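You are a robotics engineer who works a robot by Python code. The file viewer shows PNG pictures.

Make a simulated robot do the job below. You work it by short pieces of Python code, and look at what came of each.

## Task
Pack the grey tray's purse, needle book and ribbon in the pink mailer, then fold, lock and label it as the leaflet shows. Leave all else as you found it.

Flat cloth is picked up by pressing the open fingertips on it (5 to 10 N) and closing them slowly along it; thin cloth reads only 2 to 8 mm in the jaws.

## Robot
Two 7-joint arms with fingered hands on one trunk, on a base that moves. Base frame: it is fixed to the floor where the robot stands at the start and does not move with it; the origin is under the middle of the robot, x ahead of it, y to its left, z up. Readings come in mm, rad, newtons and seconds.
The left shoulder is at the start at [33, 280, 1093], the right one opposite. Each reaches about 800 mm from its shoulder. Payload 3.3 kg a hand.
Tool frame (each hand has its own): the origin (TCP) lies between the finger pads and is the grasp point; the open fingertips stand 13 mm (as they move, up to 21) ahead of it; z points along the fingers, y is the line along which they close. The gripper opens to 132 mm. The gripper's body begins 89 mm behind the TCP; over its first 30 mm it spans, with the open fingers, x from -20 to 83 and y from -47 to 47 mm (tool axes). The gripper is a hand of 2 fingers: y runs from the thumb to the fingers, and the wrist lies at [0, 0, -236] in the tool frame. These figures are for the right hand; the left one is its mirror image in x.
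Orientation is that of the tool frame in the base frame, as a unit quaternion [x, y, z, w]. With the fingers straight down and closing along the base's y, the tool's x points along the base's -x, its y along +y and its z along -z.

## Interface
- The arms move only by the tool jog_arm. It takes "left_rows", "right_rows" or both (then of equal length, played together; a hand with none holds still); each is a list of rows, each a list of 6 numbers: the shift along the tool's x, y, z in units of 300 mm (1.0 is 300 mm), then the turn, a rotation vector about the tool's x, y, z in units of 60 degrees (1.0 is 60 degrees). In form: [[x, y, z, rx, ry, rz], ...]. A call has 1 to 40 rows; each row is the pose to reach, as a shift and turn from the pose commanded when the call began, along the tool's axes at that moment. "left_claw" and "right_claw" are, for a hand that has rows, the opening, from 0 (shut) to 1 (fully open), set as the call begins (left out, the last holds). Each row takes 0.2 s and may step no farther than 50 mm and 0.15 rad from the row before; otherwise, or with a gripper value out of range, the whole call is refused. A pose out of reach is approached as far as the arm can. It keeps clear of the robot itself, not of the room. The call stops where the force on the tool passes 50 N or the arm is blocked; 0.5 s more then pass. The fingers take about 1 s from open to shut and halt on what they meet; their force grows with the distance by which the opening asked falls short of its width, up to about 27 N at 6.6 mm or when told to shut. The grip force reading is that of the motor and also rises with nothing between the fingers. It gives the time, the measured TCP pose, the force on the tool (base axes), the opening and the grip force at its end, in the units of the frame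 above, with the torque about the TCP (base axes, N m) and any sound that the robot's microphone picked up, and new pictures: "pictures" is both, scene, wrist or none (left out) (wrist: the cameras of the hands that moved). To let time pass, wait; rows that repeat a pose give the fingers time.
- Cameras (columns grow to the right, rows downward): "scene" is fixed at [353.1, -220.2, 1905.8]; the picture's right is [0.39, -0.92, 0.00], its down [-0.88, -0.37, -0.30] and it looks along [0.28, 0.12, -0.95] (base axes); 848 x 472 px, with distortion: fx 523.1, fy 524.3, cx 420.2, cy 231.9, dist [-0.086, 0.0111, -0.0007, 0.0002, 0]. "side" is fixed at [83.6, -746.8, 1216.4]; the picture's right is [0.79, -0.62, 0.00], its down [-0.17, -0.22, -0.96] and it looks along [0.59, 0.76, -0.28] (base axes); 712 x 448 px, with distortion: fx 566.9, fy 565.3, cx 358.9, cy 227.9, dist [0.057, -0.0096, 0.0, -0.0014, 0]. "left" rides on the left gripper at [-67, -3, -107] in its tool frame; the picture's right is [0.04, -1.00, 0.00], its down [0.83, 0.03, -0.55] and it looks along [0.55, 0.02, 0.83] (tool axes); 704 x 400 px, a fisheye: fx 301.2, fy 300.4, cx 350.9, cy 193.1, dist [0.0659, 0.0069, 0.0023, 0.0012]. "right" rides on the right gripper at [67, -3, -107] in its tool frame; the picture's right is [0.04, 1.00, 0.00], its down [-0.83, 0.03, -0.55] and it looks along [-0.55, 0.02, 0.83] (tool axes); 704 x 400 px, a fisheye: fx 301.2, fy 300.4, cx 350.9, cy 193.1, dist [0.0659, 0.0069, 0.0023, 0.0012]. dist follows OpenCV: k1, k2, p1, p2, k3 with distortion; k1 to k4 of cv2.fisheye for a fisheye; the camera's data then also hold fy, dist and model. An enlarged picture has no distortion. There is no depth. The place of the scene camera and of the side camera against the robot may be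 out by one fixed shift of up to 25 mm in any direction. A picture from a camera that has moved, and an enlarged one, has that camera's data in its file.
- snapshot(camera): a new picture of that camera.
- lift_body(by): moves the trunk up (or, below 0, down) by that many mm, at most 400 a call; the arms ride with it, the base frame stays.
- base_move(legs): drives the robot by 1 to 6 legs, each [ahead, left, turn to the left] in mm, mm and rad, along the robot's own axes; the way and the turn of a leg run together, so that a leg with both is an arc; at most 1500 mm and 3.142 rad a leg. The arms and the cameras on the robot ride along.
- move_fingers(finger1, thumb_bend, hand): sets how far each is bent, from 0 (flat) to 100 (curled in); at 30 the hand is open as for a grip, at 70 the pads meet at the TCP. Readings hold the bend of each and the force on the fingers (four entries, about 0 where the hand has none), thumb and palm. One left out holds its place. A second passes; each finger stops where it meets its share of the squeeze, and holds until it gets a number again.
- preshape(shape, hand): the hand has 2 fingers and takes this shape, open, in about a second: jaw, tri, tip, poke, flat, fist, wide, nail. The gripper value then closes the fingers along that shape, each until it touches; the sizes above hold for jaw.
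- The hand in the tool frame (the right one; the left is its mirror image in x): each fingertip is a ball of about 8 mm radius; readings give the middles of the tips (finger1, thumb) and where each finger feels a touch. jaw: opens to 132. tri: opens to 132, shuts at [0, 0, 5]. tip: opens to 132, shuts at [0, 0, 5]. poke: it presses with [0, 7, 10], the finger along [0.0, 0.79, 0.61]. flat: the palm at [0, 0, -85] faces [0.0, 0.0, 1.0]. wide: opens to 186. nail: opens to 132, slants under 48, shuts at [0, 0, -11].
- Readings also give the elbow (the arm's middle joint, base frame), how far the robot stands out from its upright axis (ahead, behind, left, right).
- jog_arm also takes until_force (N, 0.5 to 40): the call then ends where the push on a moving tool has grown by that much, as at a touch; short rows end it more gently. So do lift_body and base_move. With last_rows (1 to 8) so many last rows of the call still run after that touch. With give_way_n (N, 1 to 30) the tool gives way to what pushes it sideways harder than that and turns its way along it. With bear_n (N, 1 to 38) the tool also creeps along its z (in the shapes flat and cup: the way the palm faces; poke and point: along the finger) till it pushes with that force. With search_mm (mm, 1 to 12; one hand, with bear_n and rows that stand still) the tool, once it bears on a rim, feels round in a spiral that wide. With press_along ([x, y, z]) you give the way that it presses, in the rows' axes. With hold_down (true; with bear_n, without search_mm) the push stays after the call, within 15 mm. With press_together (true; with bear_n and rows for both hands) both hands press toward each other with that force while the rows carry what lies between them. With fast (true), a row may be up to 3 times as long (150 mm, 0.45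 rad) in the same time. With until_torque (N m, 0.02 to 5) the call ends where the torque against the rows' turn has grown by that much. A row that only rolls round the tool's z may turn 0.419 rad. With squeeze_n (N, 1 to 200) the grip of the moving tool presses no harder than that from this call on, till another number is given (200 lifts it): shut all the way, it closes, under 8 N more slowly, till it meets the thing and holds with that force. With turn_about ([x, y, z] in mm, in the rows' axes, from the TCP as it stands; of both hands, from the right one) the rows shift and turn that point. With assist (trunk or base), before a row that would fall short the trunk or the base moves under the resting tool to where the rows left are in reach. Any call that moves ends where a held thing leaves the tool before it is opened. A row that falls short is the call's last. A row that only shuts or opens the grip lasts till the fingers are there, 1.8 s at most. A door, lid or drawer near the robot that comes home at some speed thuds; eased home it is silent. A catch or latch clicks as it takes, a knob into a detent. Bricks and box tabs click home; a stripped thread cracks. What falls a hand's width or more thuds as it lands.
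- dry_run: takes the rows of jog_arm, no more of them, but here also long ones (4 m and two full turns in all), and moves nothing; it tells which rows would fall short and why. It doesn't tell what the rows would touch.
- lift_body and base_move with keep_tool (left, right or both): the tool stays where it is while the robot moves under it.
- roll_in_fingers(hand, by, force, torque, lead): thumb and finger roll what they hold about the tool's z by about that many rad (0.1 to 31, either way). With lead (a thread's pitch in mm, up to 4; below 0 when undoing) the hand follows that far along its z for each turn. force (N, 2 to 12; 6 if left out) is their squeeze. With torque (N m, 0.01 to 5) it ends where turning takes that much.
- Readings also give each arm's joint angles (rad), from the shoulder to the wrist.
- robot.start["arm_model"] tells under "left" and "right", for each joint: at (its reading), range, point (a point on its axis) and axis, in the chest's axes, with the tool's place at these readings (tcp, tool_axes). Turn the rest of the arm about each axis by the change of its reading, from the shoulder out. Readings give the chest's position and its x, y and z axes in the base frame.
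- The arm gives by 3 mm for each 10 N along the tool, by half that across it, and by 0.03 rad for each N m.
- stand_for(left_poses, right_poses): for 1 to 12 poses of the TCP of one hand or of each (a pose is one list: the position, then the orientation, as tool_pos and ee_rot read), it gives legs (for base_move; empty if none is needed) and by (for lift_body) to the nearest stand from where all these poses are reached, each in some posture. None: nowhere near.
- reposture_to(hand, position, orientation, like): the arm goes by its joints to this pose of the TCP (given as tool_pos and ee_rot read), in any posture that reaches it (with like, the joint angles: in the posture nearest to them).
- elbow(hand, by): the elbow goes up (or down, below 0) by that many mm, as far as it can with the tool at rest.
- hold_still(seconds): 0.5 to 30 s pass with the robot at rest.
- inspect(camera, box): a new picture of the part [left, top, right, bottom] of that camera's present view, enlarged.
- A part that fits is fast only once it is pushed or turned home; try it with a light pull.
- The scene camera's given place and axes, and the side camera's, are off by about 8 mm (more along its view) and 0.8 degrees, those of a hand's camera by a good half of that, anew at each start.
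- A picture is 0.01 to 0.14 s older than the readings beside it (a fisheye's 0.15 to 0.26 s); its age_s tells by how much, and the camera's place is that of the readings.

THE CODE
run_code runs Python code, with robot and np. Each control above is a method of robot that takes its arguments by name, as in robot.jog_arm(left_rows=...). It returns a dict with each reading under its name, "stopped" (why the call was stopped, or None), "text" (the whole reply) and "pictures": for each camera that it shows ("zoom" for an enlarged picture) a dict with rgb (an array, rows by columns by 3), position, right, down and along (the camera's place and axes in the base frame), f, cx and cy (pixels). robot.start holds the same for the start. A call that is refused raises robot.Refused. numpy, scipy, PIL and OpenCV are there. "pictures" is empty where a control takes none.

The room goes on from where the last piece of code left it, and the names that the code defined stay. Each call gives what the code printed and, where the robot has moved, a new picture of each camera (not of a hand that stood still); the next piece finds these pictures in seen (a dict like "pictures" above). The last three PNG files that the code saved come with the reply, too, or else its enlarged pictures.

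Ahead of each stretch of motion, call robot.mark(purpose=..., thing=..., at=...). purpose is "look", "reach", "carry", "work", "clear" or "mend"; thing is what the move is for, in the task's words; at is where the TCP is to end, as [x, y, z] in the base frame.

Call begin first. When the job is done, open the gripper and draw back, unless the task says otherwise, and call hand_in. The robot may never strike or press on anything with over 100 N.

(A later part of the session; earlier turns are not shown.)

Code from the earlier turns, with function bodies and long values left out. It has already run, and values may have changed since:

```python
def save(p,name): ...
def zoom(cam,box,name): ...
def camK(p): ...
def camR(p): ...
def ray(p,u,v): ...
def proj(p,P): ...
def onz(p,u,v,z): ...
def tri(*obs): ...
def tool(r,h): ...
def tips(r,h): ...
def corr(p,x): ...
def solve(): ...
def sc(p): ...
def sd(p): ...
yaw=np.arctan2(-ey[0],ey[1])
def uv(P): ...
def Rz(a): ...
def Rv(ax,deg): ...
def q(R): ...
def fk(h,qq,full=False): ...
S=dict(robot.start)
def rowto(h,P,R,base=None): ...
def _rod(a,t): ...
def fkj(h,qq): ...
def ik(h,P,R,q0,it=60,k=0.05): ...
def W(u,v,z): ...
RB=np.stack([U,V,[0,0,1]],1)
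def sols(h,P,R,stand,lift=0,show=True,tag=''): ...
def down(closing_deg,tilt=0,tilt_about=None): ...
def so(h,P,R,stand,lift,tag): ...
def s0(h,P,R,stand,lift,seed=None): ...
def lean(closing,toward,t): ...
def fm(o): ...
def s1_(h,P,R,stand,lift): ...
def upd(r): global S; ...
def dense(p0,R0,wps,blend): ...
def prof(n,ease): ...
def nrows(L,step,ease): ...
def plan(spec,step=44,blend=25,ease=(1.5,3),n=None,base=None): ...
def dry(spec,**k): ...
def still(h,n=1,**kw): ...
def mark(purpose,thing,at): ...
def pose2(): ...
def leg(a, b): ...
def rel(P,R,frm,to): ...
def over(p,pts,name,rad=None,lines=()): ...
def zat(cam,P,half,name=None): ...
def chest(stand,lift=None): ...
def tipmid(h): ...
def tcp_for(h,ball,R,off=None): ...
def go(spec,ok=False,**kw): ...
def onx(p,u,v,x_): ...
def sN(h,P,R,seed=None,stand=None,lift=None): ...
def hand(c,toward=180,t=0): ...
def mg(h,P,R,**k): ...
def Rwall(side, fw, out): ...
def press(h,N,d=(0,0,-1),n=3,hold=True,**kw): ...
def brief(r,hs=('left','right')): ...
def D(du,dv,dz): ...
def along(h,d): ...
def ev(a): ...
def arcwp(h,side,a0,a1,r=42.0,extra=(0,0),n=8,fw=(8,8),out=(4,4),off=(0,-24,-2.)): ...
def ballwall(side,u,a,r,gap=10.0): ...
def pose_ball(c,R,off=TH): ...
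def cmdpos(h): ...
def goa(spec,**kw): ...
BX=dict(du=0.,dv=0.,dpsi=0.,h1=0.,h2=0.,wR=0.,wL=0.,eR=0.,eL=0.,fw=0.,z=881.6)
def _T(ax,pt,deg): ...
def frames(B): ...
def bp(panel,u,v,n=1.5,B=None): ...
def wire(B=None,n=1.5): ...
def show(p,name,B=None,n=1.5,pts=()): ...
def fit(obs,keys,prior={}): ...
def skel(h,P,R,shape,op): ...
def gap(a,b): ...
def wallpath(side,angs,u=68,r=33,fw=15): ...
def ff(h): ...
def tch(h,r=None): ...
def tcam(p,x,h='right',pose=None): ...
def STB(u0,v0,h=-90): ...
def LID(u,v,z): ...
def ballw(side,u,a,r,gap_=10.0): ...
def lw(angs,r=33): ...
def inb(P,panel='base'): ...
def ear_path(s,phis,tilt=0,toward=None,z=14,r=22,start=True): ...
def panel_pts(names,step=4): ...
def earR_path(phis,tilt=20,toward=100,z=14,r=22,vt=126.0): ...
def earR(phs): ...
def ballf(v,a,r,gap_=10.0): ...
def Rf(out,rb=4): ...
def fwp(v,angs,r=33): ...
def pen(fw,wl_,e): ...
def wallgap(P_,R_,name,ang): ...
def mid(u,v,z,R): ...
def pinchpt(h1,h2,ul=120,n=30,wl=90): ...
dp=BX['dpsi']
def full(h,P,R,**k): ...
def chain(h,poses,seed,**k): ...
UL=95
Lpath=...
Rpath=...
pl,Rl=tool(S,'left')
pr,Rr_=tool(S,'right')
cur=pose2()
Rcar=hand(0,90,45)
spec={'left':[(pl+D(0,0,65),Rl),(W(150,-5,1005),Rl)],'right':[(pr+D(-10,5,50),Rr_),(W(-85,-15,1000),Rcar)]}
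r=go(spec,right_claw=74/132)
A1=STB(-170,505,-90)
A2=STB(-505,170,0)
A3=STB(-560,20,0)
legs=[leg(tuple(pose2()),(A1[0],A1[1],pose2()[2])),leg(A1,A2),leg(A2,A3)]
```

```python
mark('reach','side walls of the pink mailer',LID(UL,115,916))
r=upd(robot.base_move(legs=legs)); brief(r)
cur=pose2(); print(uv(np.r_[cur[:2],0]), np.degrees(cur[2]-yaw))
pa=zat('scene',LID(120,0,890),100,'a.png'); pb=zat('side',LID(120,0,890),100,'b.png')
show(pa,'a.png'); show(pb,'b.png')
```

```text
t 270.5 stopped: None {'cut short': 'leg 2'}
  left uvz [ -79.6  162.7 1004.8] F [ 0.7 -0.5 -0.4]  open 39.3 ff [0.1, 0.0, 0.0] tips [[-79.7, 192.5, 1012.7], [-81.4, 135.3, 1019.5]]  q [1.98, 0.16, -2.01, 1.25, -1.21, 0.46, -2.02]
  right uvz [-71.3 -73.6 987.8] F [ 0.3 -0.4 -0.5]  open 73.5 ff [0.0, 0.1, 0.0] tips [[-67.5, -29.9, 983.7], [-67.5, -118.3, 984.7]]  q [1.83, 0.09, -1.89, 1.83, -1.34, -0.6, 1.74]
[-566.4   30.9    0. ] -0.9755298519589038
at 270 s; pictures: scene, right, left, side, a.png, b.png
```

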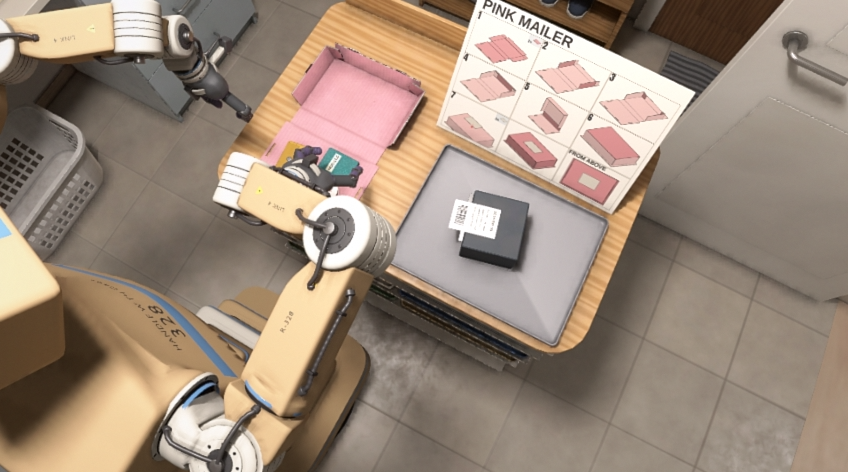

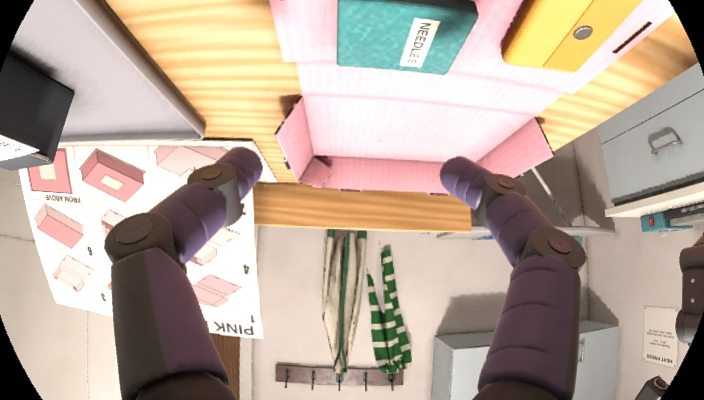

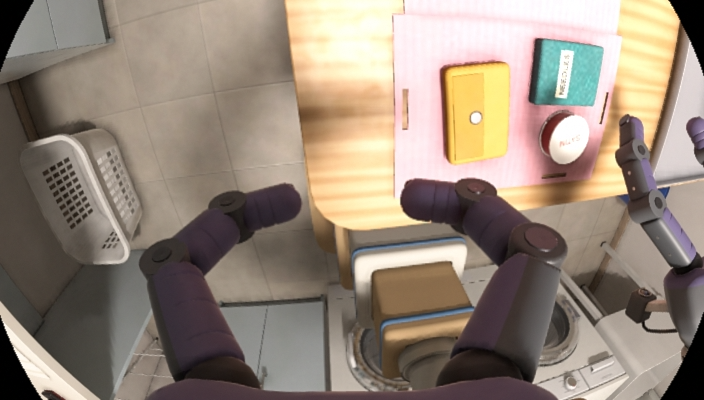

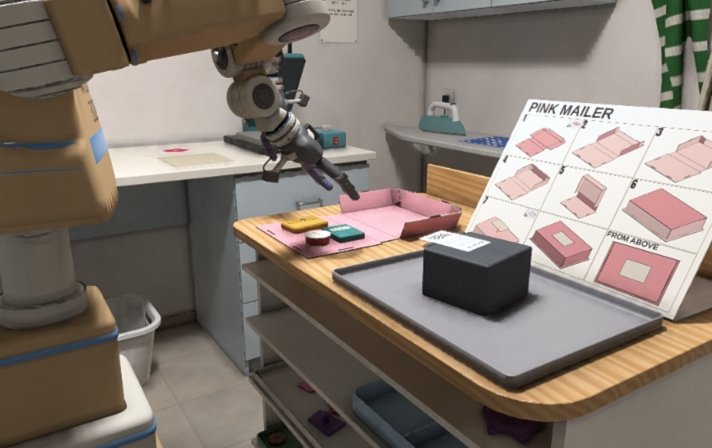

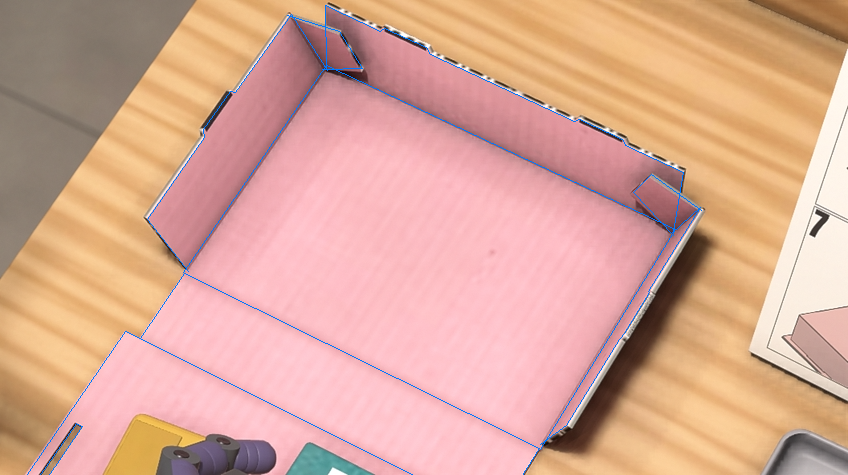

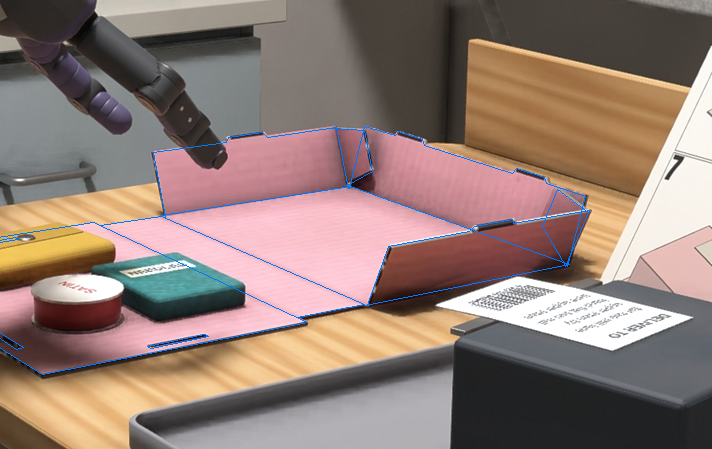

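```python
print(r['text'][:1800])
RL45=hand(-90+dp,180,45); RR45=hand(90+dp,180,45)
Ppre=LID(UL-50,118,975)
qt,m=sN('left',Ppre,RL45,seed=[1.0,0.05,-0.9,1.3,-0.5,-1.3,-0.2]); print(np.round(qt,2),m)
c,cr=chest(pose2()); q0=np.array(S['left_joint angles'])
for f in np.linspace(0,1,9):
    p_,r_,J,pp=fkj('left',q0+(qt-q0)*f); print(uv(c+cr@p_).round(), uv(c+cr@(p_+r_@[-70,-3,-112])).round())
print([ (float(o[0]),o[1]) for o in chain('left',Lpath[1:],qt)])
```

```text
time_s: 270.5
left_tool_pos: [693.7, 321.5, 1004.8]
left_ee_rot: [0.052, 0.997, -0.046, 0.032]
left_contact_force: [0.7, -0.6, -0.4]
left_torque: [-0.01, 0.03, 0.03]
left_opening: 39.3
left_gripper_force: 0.0
left_shape: nail
left_bend: [62.0, 44.0]
left_finger forces: [0.1, 0.1, 0.0, 0.0, 0.0, 0.0]
left_fingertips: [[0.0, 29.0, -10.5], [0.3, -28.6, -12.3]]
left_joint angles: [1.979, 0.155, -2.012, 1.253, -1.21, 0.461, -2.023]
left_elbow: [521.0, 501.1, 1331.4]
right_tool_pos: [682.2, 85.4, 987.8]
right_ee_rot: [0.036, 0.929, -0.016, 0.369]
right_contact_force: [0.3, -0.4, -0.5]
right_torque: [-0.05, -0.03, -0.03]
right_opening: 73.5
right_gripper_force: 0.0
right_shape: jaw
right_bend: [48.0, 48.0]
right_finger forces: [0.0, 0.0, 0.1, 0.0, 0.1, 0.0]
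right_fingertips: [[-0.2, 43.7, 5.6], [-0.4, -44.7, 4.8]]
right_joint angles: [1.827, 0.094, -1.89, 1.831, -1.342, -0.595, 1.735]
right_elbow: [478.3, -81.1, 1292.1]
trunk travel left (down, up): [-513.0, 247.0]
robot x, y, heading: [197.6, 231.0, -0.101]
stands out: [567.0, 306.0, 373.0, 344.0]
chest position: [206.7, 228.3, 1230.4]
chest axes: [[0.995, -0.0975, -0.0211], [0.0975, 0.9952, 0.0004], [0.0209, -0.0024, 0.9998]]
cut short: leg 2
[ 0.9  0.  -0.7  1.3 -0.7 -1.4 -0.2] 0.44487143910207894
[ -82.  162. 1006.] [ -20.  168. 1122.]
[-64.  99. 989.] [ -16.  130. 1108.]
[-48.  39. 987.] [ -17.  102. 1099.]
[-31.  -7. 998.] [ -22.   86. 1092.]
[  -9.  -31. 1016.] [ -29.   80. 1083.]
[  15.  -29. 1030.] [ -40.   84. 1070.]
[  38.   -0. 1031.] [ -53.   93. 1052.]
[  51.   51. 1013.] [ -68.  105. 1030.]
[ 45. 116. 975.] [ -83.  120. 1005.]
[(0.41, [1.1, 0.0, -1.0, 0.9, -0.4, -1.0, -0.2]), (0.49, [1.0, 0.1, -0.9, 1.2, -0.6, -1.2, -0.1]), (0.56, [1.0, 0.2, -1.0, 1.5, -0.6, -1.3, -0.1]), (0.56, [1.0, 0.3, -1.2, 1.7, -0.4, -1.4, 0.0]), (0.49, [1.1, 0.3, -1.5, 1.8, -0.3, -1.5, 0.2]), (0.46, [1.2, 0.3, -1.8, 1.9, -0.3, -1.5, 0.4]), (0.42, [1.3, 0.2, -2.0, 1.8, -0.3, -1.6, 0.7])]
at 270 s; pictures: none, as the robot has not moved
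```

```python
pl,Rl=tool(S,'left')
for via in (0,180):
    poses=[(pl*0.75+Ppre*.25,hand(90+(via-90)/2,180,10)),((pl+Ppre)/2,hand(via,180,22)),(pl*0.25+Ppre*.75,hand(-45 if via==0 else 225,180,34)),(Ppre,RL45)]
    print(via,[(float(o[0]),o[1]) for o in chain('left',poses,S['left_joint angles'])])
    rows=[[float(a) for a in rowto('left',P_,R_)] for P_,R_ in poses+Lpath[1:]]
    try: print(robot.dry_run(left_rows=rows)['text'][:900])
    except robot.Refused as e: print('refused',e)
```

```text
0 [(0.3, [2.0, -0.0, -2.3, 1.2, -1.0, 0.5, -2.7]), (-0.19, [2.2, -0.2, -2.6, 1.5, -0.6, 0.3, -3.0]), (-1.14, [2.3, -0.4, -2.6, 1.8, -0.8, -0.3, -3.0]), (-2.12, [2.1, -0.4, -2.6, 2.0, -1.1, -0.6, -3.0])]
left hand would fall short: row 2, 3, 4 (row 2: joint 3, 7 at its end (1 is at the shoulder); short by 5.0 mm and 0.122 rad; another posture of the arm reaches the last pose; with assist the robot looks for a place from which the rows are in reach)
left fingertips at the last pose, as now bent (base frame): [[700.0, 240.0, 943.0], [703.0, 297.0, 944.0]]
180 [(0.36, [2.0, -0.0, -2.2, 1.1, -1.1, 0.5, -1.2]), (0.39, [1.9, 0.0, -2.1, 1.2, -1.1, 0.1, -0.3]), (0.4, [1.8, 0.1, -2.0, 1.3, -1.1, -0.2, 0.5]), (0.44, [1.7, 0.1, -1.8, 1.2, -1.0, -0.6, 1.1])]
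every row is in reach
left fingertips at the last pose, as now bent (base frame): [[700.0, 240.0, 943.0], [703.0, 297.0, 944.0]]
at 270 s; pictures: scene, side
```

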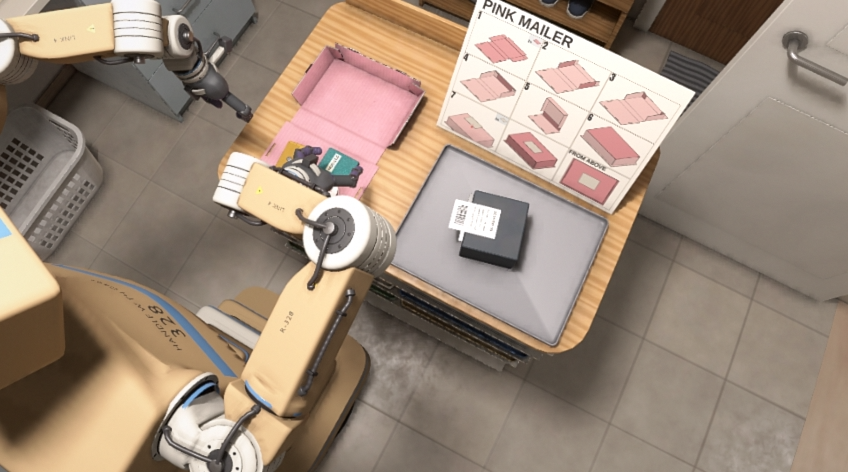

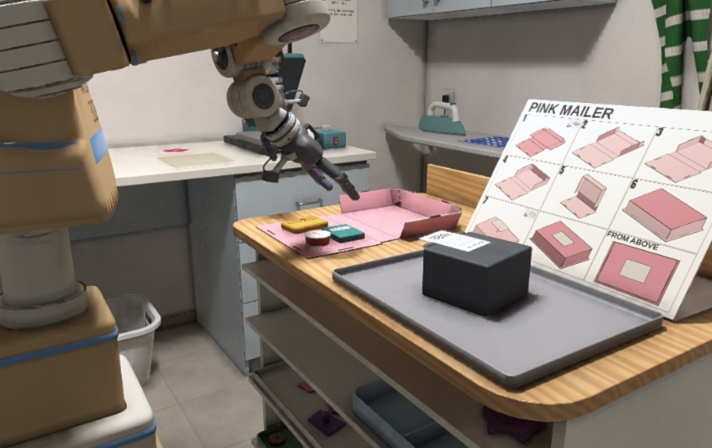

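```python
def tcpb(u,v,z,R): return LID(u,v,z)-R@np.array([0,0,5.])
ZB=912.5
PL0=tcpb(UL,143.5-30,ZB,RL45); PR0=tcpb(UL,-146+44.7,ZB,RR45)
mark('reach','side walls of the pink mailer',PL0)
r=upd(robot.preshape(shape='jaw',hand='left'))
pl,Rl=tool(S,'left'); pr,Rr_=tool(S,'right')
PLp=PL0-RL45[:,2]*60; PRp=PR0-RR45[:,2]*60
Lw=[(pl*0.75+PLp*.25,hand(135,180,10)),((pl+PLp)/2,hand(180,180,22)),(pl*0.25+PLp*.75,hand(225,180,34)),(PLp,RL45),(PL0,RL45)]
spec={'left':Lw,'right':[(PRp,RR45),(PR0,RR45)]}
rows=plan(spec); print(len(rows['left_rows']))
r=goa(spec,left_claw=44/132,ease=(1.5,4))
pa=zat('scene',LID(100,0,890),100,'a.png'); pb=zat('side',LID(100,0,890),100,'b.png')
show(pa,'a.png',pts=tips(S,'left')+tips(S,'right')); show(pb,'b.png',pts=tips(S,'left')+tips(S,'right'))
print([inb(t).round(1) for t in tips(S,'left')+tips(S,'right')])
```

```text
28
t 278.4 stopped: None {}
  left uvz [ 93.9 110.8 916.3] F [-0.3 -0.5  0.1]  open 44.5 ff [0.1, 0.0, 0.1] tips [[97.2, 81.1, 912.8], [97.4, 142.0, 913.5]]  q [1.43, -0.02, -1.68, 0.81, -0.79, -0.6, 0.64]
  right uvz [  88.7 -105.5  917.2] F [0.5 0.1 0.1]  open 73.5 ff [0.0, 0.0, 0.0] tips [[93.1, -61.8, 913.7], [92.0, -150.2, 913.7]]  q [1.61, 0.04, -2.08, 0.99, -0.71, -0.38, 0.98]
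[array([97.2, 83.9, 32. ]), array([ 96.7, 144.8,  32.7]), array([ 94.8, -59. ,  32.9]), array([  94.7, -147.4,   32.9])]
at 278 s; pictures: scene, right, left, side, a.png, b.png
```

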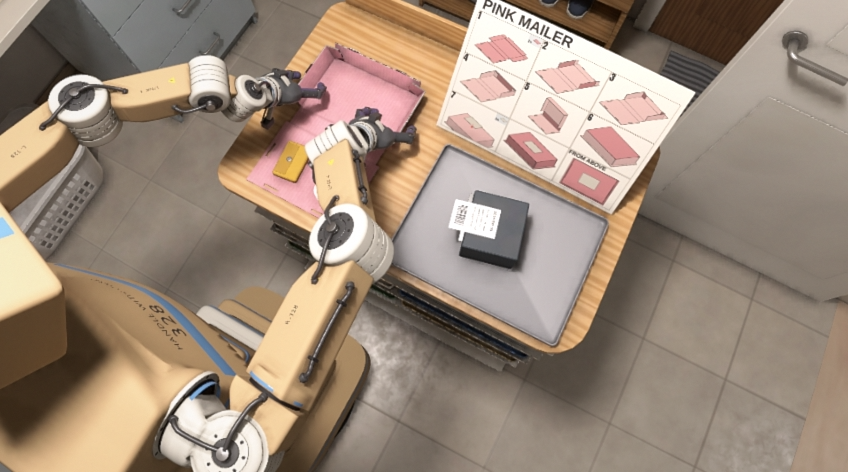

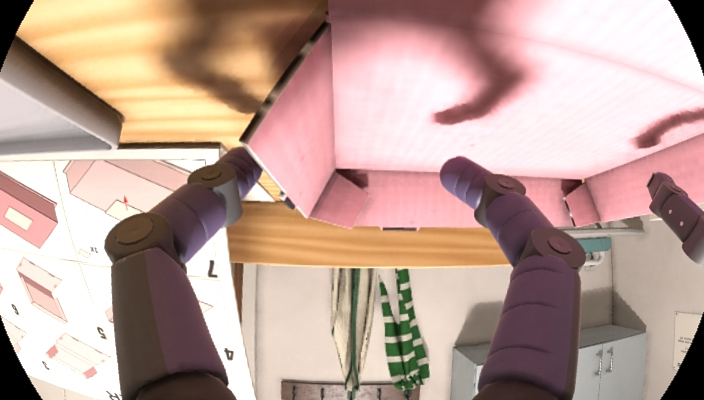

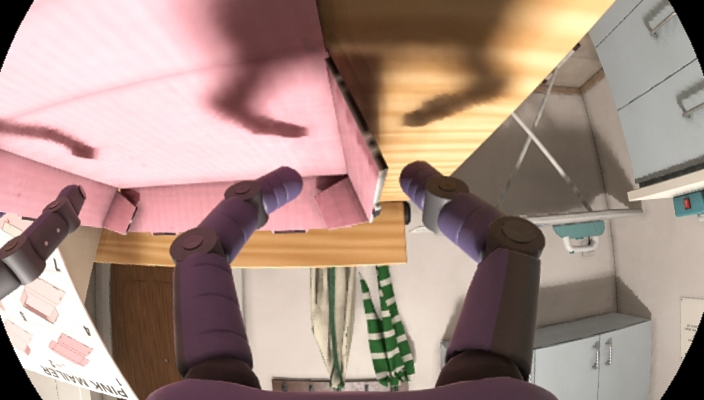

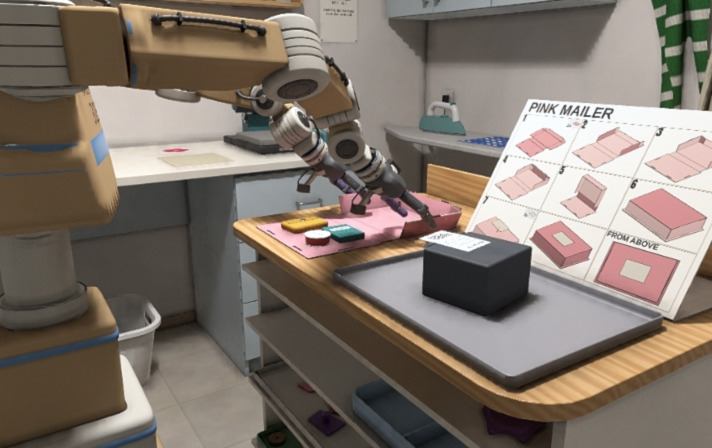

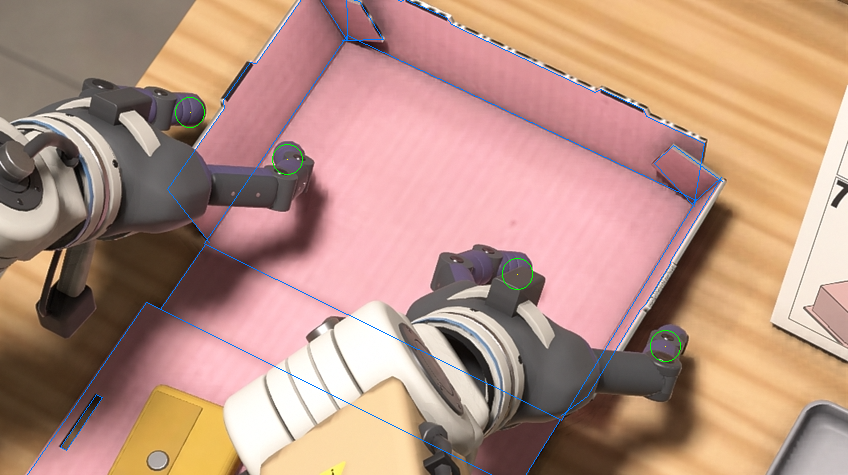

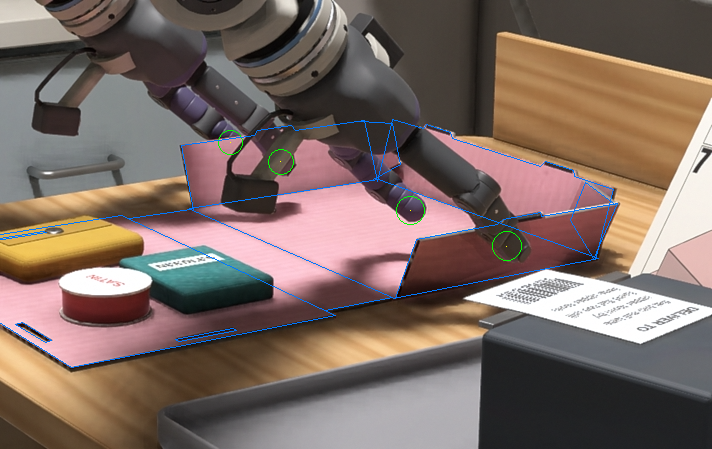

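```python
pl,Rl=tool(S,'left'); pr,Rr_=tool(S,'right')
Vb=frames(BX)['base'][:3,1]; Ub=frames(BX)['base'][:3,0]
mark('work','side walls of the pink mailer',pl-Vb*27.5)
r=go({'left':[(pl-Vb*27.5,Rl)],'right':[(pr+Vb*30,Rr_)]},n=7,hold=3)
print([inb(t).round(1) for t in tips(S,'left')+tips(S,'right')])
BX.update(wL=98,wR=98)
pa=zat('scene',LID(110,0,890),100,'a.png'); pb=zat('side',LID(110,0,890),100,'b.png')
show(pa,'a.png',pts=tips(S,'left')+tips(S,'right')); show(pb,'b.png',pts=tips(S,'left')+tips(S,'right'))
```

```text
t 280.6 stopped: None {}
  left uvz [ 91.5  83.3 916.3] F [-1.1 -0.1 -0.8] mean [-0.39, 0.65, -0.53] open 44.7 ff [0.0, 0.7, 0.0] tips [[94.8, 53.6, 912.8], [95.4, 114.0, 912.9]] touch [None, [94.9, 106.6, 913.1]] q [1.42, -0.13, -1.67, 0.68, -0.78, -0.59, 0.61]
  right uvz [ 90.7 -76.3 915.4] F [0.1 0.2 0.1] mean [0.06, -0.78, 0.12] open 73.9 ff [0.0, 0.9, 0.1] tips [[95.1, -32.6, 911.9], [93.2, -123.0, 912.3]] touch [None, [93.9, -115.5, 911.3]] q [1.58, -0.05, -2.06, 0.87, -0.74, -0.36, 0.97]
[array([95.1, 56.4, 32. ]), array([ 95. , 116.8,  32.1]), array([ 96.5, -29.8,  31.1]), array([  95.6, -120.2,   31.5])]
at 281 s; pictures: scene, right, left, side, a.png, b.png
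```

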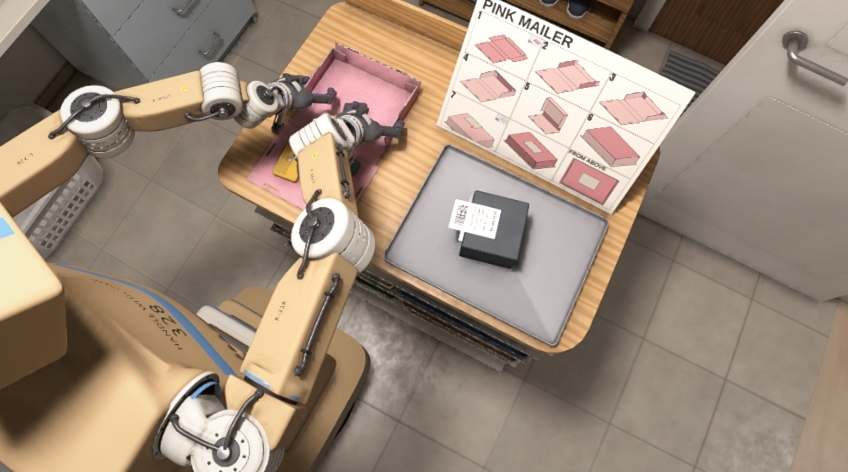

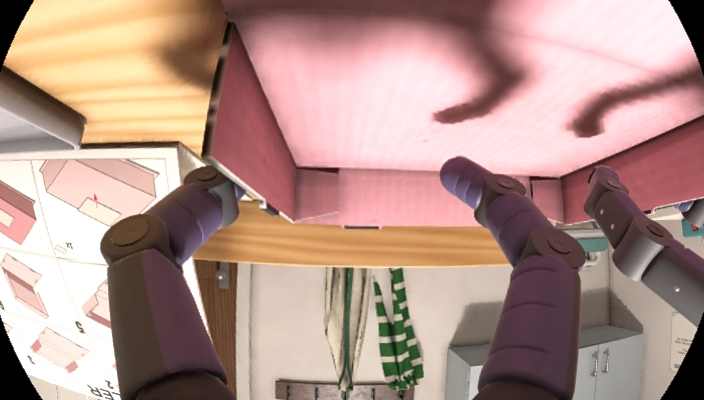

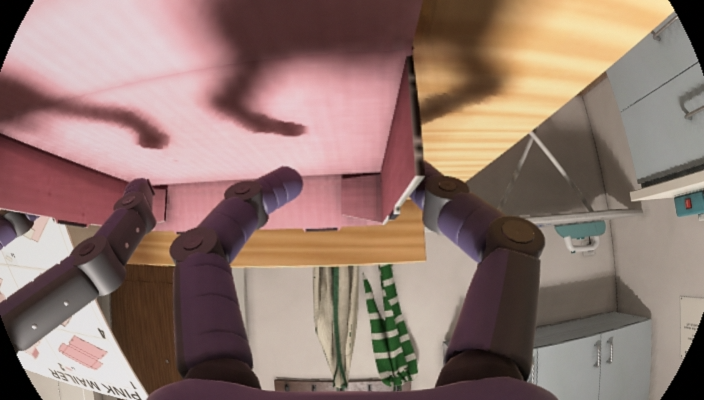

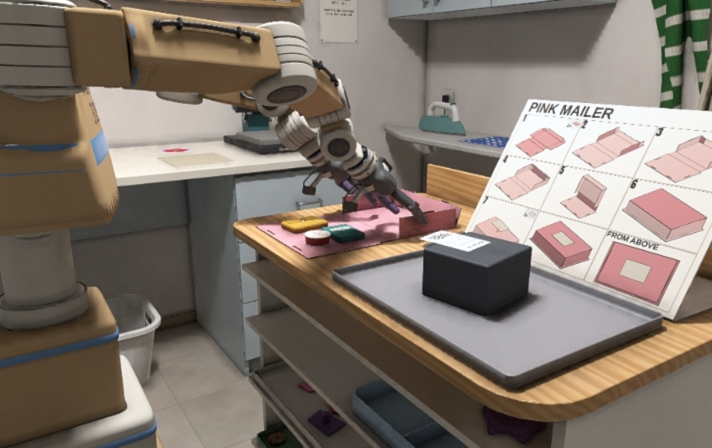

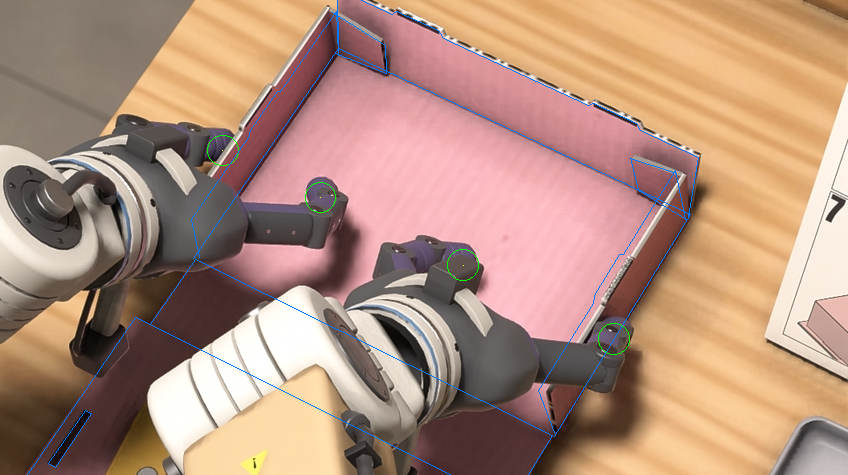

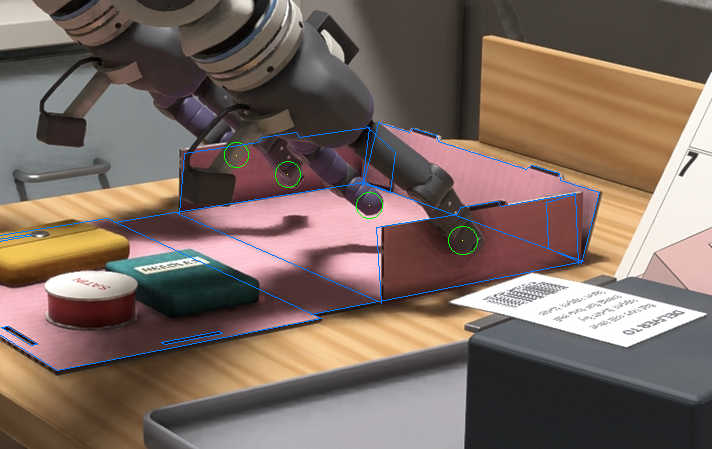

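```python
pl,Rl=tool(S,'left'); pr,Rr_=tool(S,'right')
PH=tcpb(-93,-50,897,RR45)
mark('reach','base of the pink mailer',PH)
spec={'left':[(pl+Vb*12,Rl),(tcpb(UL,114,ZB,RL45),RL45)],
      'right':[(pr-Vb*12,Rr_),(tcpb(25,-88,928,RR45),RR45),(tcpb(-90,-52,926,RR45),RR45),(PH,RR45)]}
r=goa(spec,blend=12,ease=(2.5,4))
print([inb(t).round(1) for t in tips(S,'left')+tips(S,'right')])
BX.update(wL=85,wR=85)
pa=zat('scene',LID(110,0,890),100,'a.png'); pb=zat('side',LID(20,0,890),120,'b.png')
show(pa,'a.png',pts=tips(S,'left')+tips(S,'right')); show(pb,'b.png',pts=tips(S,'left')+tips(S,'right'))
```

```text
t 283.1 stopped: None {}
  left uvz [ 91.8 111.8 916.8] F [ 0.7  0.3 -0.3]  open 43.7 ff [0.1, 0.1, 0.0] tips [[94.7, 81.9, 913.4], [96.0, 141.4, 913.1]]  q [1.43, -0.01, -1.7, 0.82, -0.78, -0.59, 0.64]
  right uvz [-98.9 -50.9 898.8] F [0.1 0.7 0.1]  open 73.0 ff [0.0, 0.1, 0.0] tips [[-94.3, -7.2, 895.2], [-96.5, -97.6, 895.8]]  q [1.66, -0.09, -2.11, 1.76, -1.28, -0.79, 1.94]
[array([94.7, 84.7, 32.6]), array([ 95.3, 144.2,  32.3]), array([-93.2,  -6.6,  14.4]), array([-94.4, -97. ,  15. ])]
at 283 s; pictures: scene, right, left, side, a.png, b.png
```

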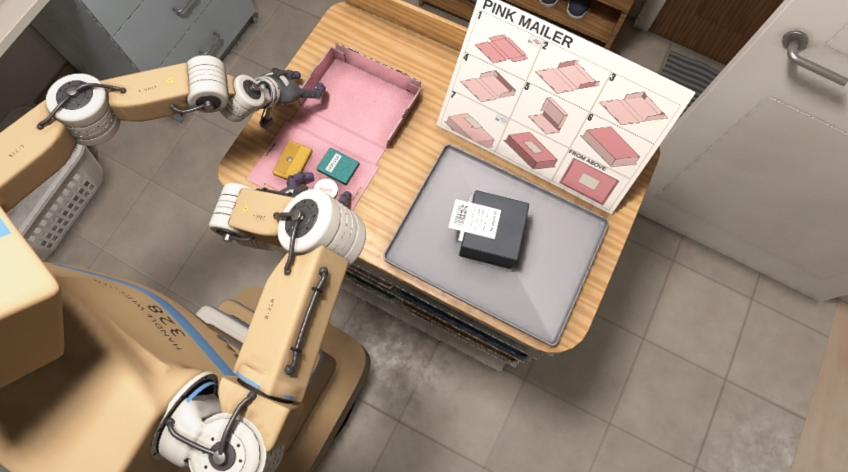

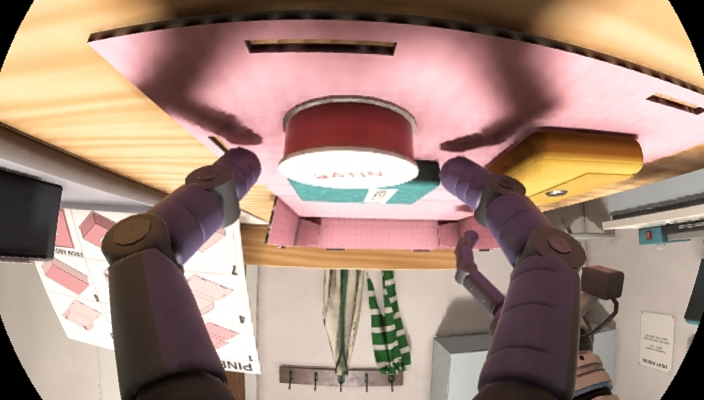

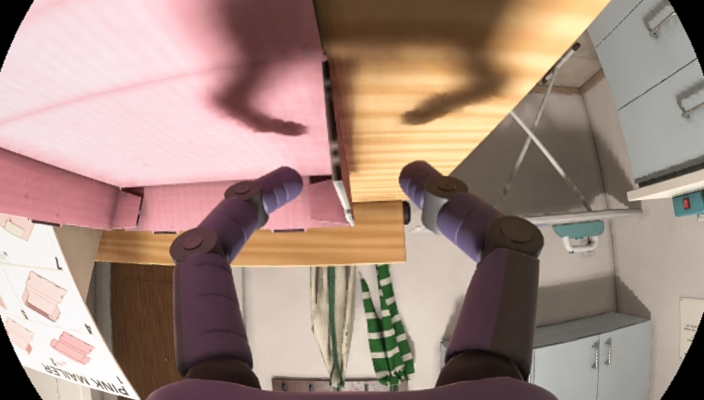

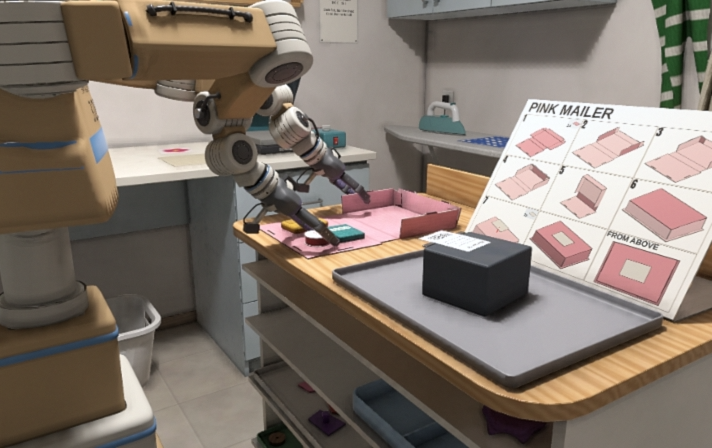

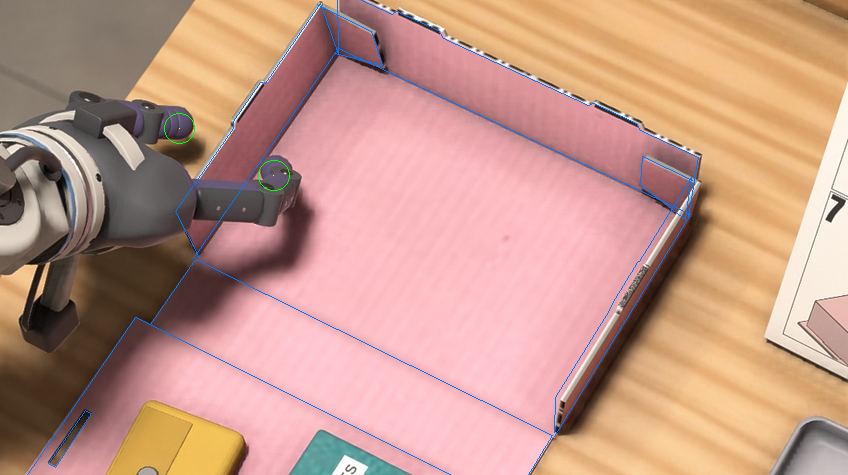

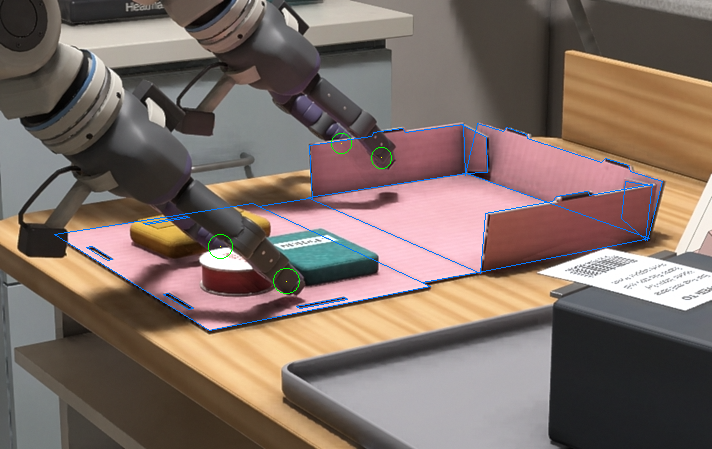

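```python
mark('work','base of the pink mailer',tool(S,'right')[0]-[0,0,4])
r=press('right',18,n=2)
mark('reach','left side wall of the pink mailer',tool(S,'left')[0])
r=still('left',1,left_claw=0,squeeze_n=15)
brief(S,['right'])
print([inb(t).round(1) for t in tips(S,'left')+tips(S,'right')])
```

```text
t 284.0 stopped: None {}
  right uvz [-99.9 -50.1 895.9] F [-3.4 -0.4 20.2] mean [-1.33, -0.16, 11.79] open 72.9 ff [9.1, 11.6, 0.0] tips [[-96.2, -5.6, 893.7], [-97.5, -96.8, 893.1]] touch [[-92.3, -3.6, 882.2], [-94.7, -101.0, 882.5]] q [1.65, -0.1, -2.12, 1.74, -1.27, -0.81, 1.93]
t 286.1 stopped: None {}
  left uvz [ 91.8 111.8 917.4] F [ 1.  -0.5  0.1] mean [-0.07, -0.04, -0.09] open 0.3 ff [11.0, 10.8, 0.0] tips [[94.5, 103.5, 913.5], [95.1, 117.7, 914.8]] touch [[94.5, 108.8, 912.9], [95.0, 112.1, 915.5]] q [1.43, -0.02, -1.7, 0.81, -0.77, -0.58, 0.63]
t 286.1 stopped: None {'cut short': 'leg 2'}
  right uvz [-99.2 -51.8 896. ] F [-2.5 -1.4 17.6] mean [-3.8, -1.39, 18.83] open 72.5 ff [9.6, 7.9, 0.0] tips [[-94.3, -7.2, 892.9], [-96.7, -98.5, 893.0]] touch [[-92.3, -4.9, 883.2], [-94.5, -101.5, 883.9]] q [1.65, -0.09, -2.11, 1.75, -1.27, -0.81, 1.93]
[array([ 94.3, 106.3,  32.7]), array([ 94.7, 120.6,  34. ]), array([-93.2,  -6.6,  12.1]), array([-94.5, -97.9,  12.2])]
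at 286 s; pictures: scene, right, left, side
```

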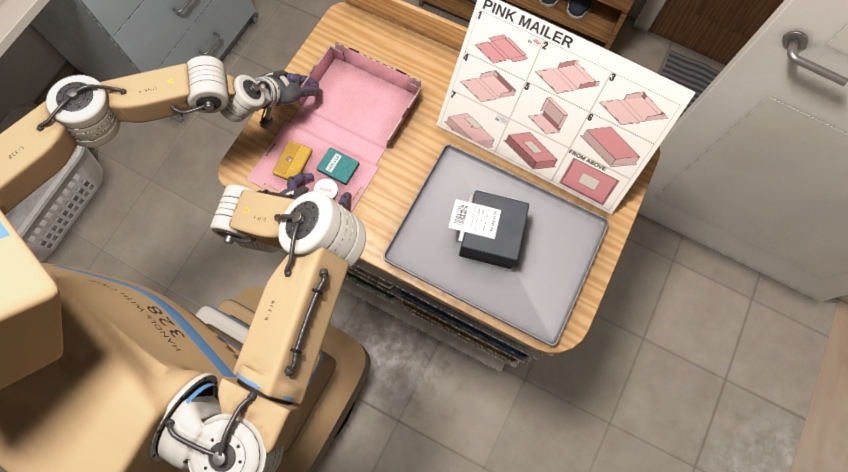

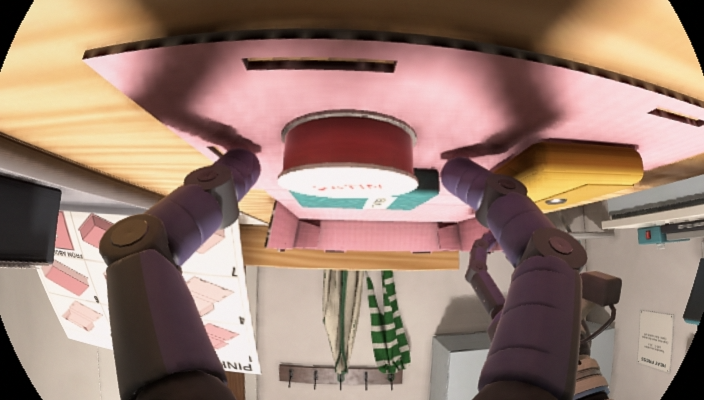

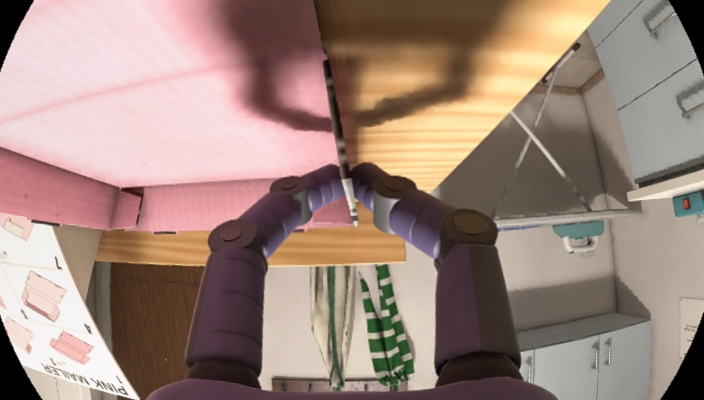

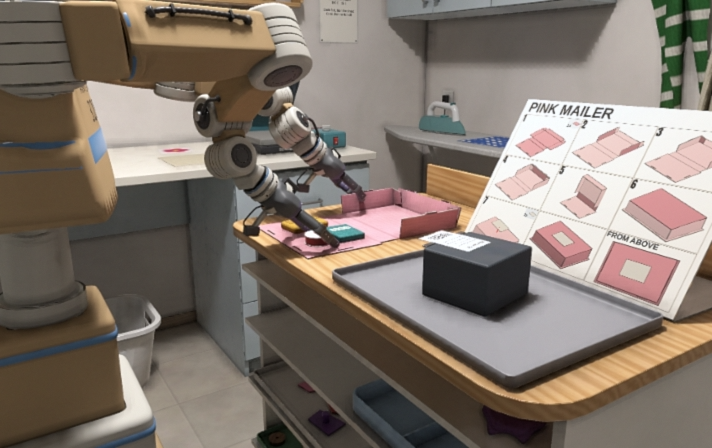

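```python
pl,Rl=tool(S,'left'); CP=pl+Rl@np.array([0,0,4.3]); cpl=inb(CP,'lid'); print(cpl)
def pinch(h1,h2,t):
    B=dict(BX); B.update(h1=h1,h2=h2); R=Rv(Vb,-(t-45))@Rl
    return bp('lid',*cpl,B)-R@np.array([0,0,4.3]),R
print(np.round(RB.T@pinch(0,0,62)[1][:,2],2))
wp=[pinch(a,min(11,a*0.5),45+17*a/90) for a in np.arange(6,90.1,6)]
mark('work','spine and lid of the pink mailer',wp[-1][0])
r=go({'left':wp},blend=4,n=18,ease=(2,3),hold=2,until_force=12)
brief(S,['right'])
BX.update(h1=90,h2=11)
pa=zat('scene',LID(0,0,960),130,'a.png'); pb=zat('side',LID(0,0,970),130,'b.png')
show(pa,'a.png',pts=tips(S,'left')+tips(S,'right')); show(pb,'b.png',pts=tips(S,'left')+tips(S,'right'))
```

```text
[ 94.6 114.6  33.6]
[ 0.9 -0.  -0.5]
t 293.5 stopped: None {}
  left uvz [-46.6 113.4 972.9] F [-0.6 -0.4  9.9] mean [-0.12, -0.02, 9.4] open 0.3 ff [14.6, 14.2, 0.0] tips [[-42.9, 105.0, 970.0], [-42.7, 119.3, 971.3]] touch [[-41.5, 110.0, 971.2], [-42.6, 113.3, 970.5]] q [1.06, 0.19, -1.23, 1.77, -1.4, -1.56, 1.07]
t 293.5 stopped: None {'cut short': 'leg 2'}
  right uvz [-99.1 -49.6 895. ] F [-1.3  1.4 16.8] mean [-1.94, 0.85, 16.92] open 74.2 ff [7.5, 9.5, 0.1] tips [[-94.4, -5.0, 891.8], [-96.2, -96.0, 891.2]] touch [[-92.4, -3.2, 882.3], [-93.5, -100.0, 881.7]] q [1.65, -0.09, -2.12, 1.75, -1.26, -0.81, 1.92]
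at 294 s; pictures: scene, left, side, a.png, b.png
```

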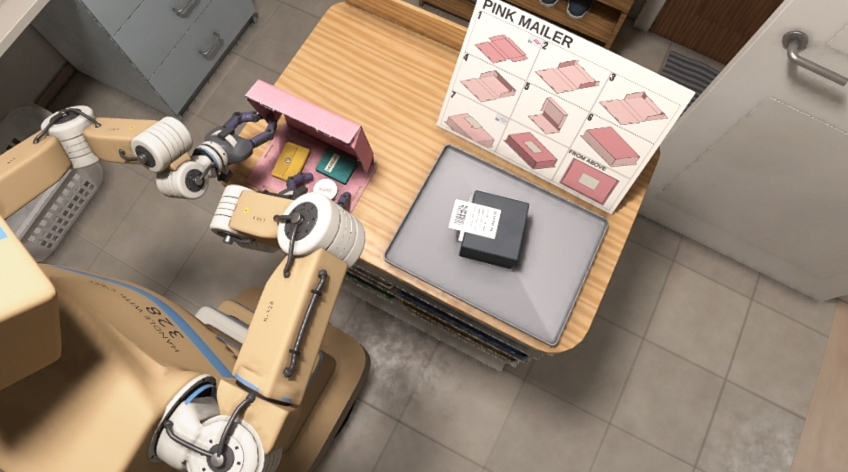

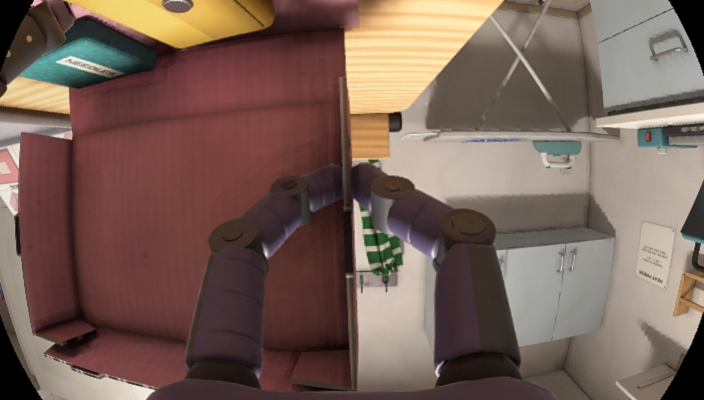

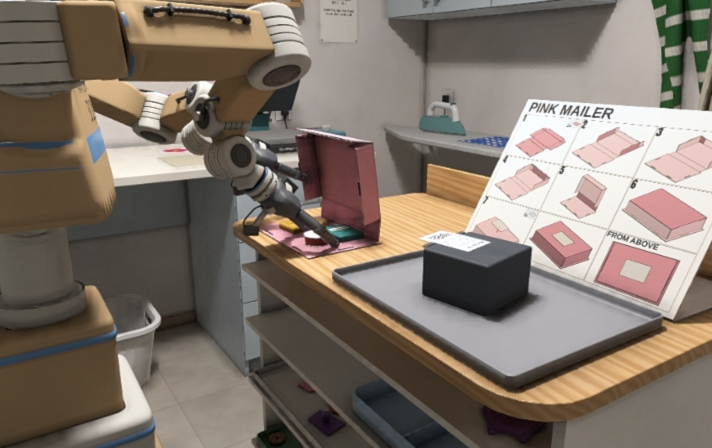

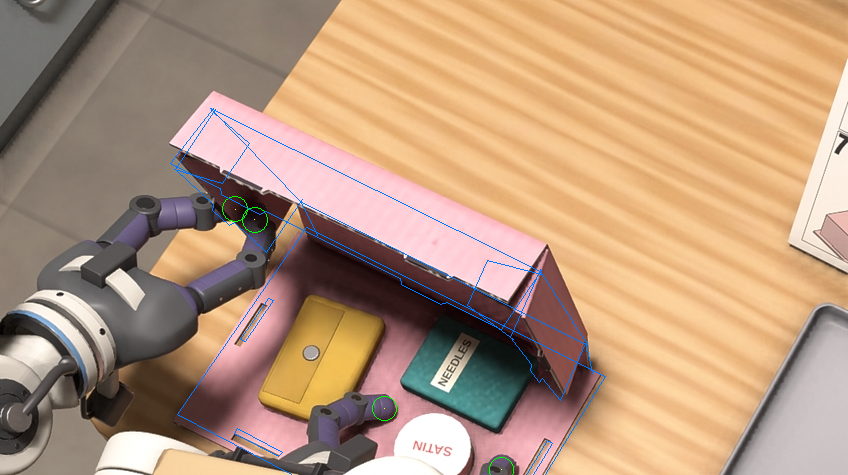

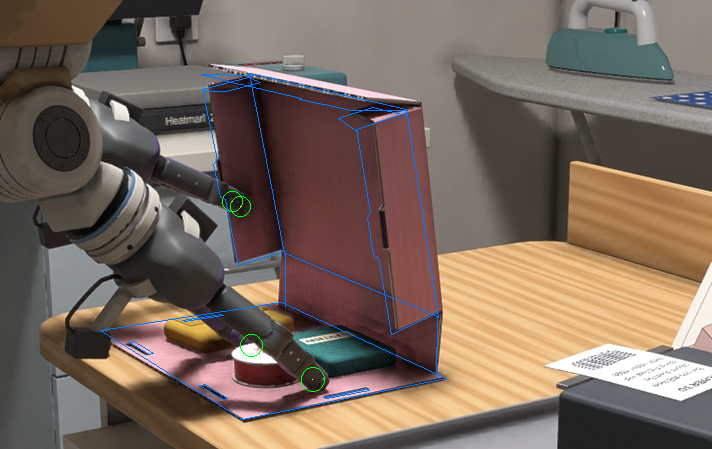

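```python
pa=zat('scene',LID(-50,0,920),85,'a.png'); pb=zat('side',LID(-40,-30,975),125,'b.png'); pc=zat('side',LID(-60,-70,900),65,'c.png')
```

```text
at 294 s; pictures: a.png, b.png, c.png
```

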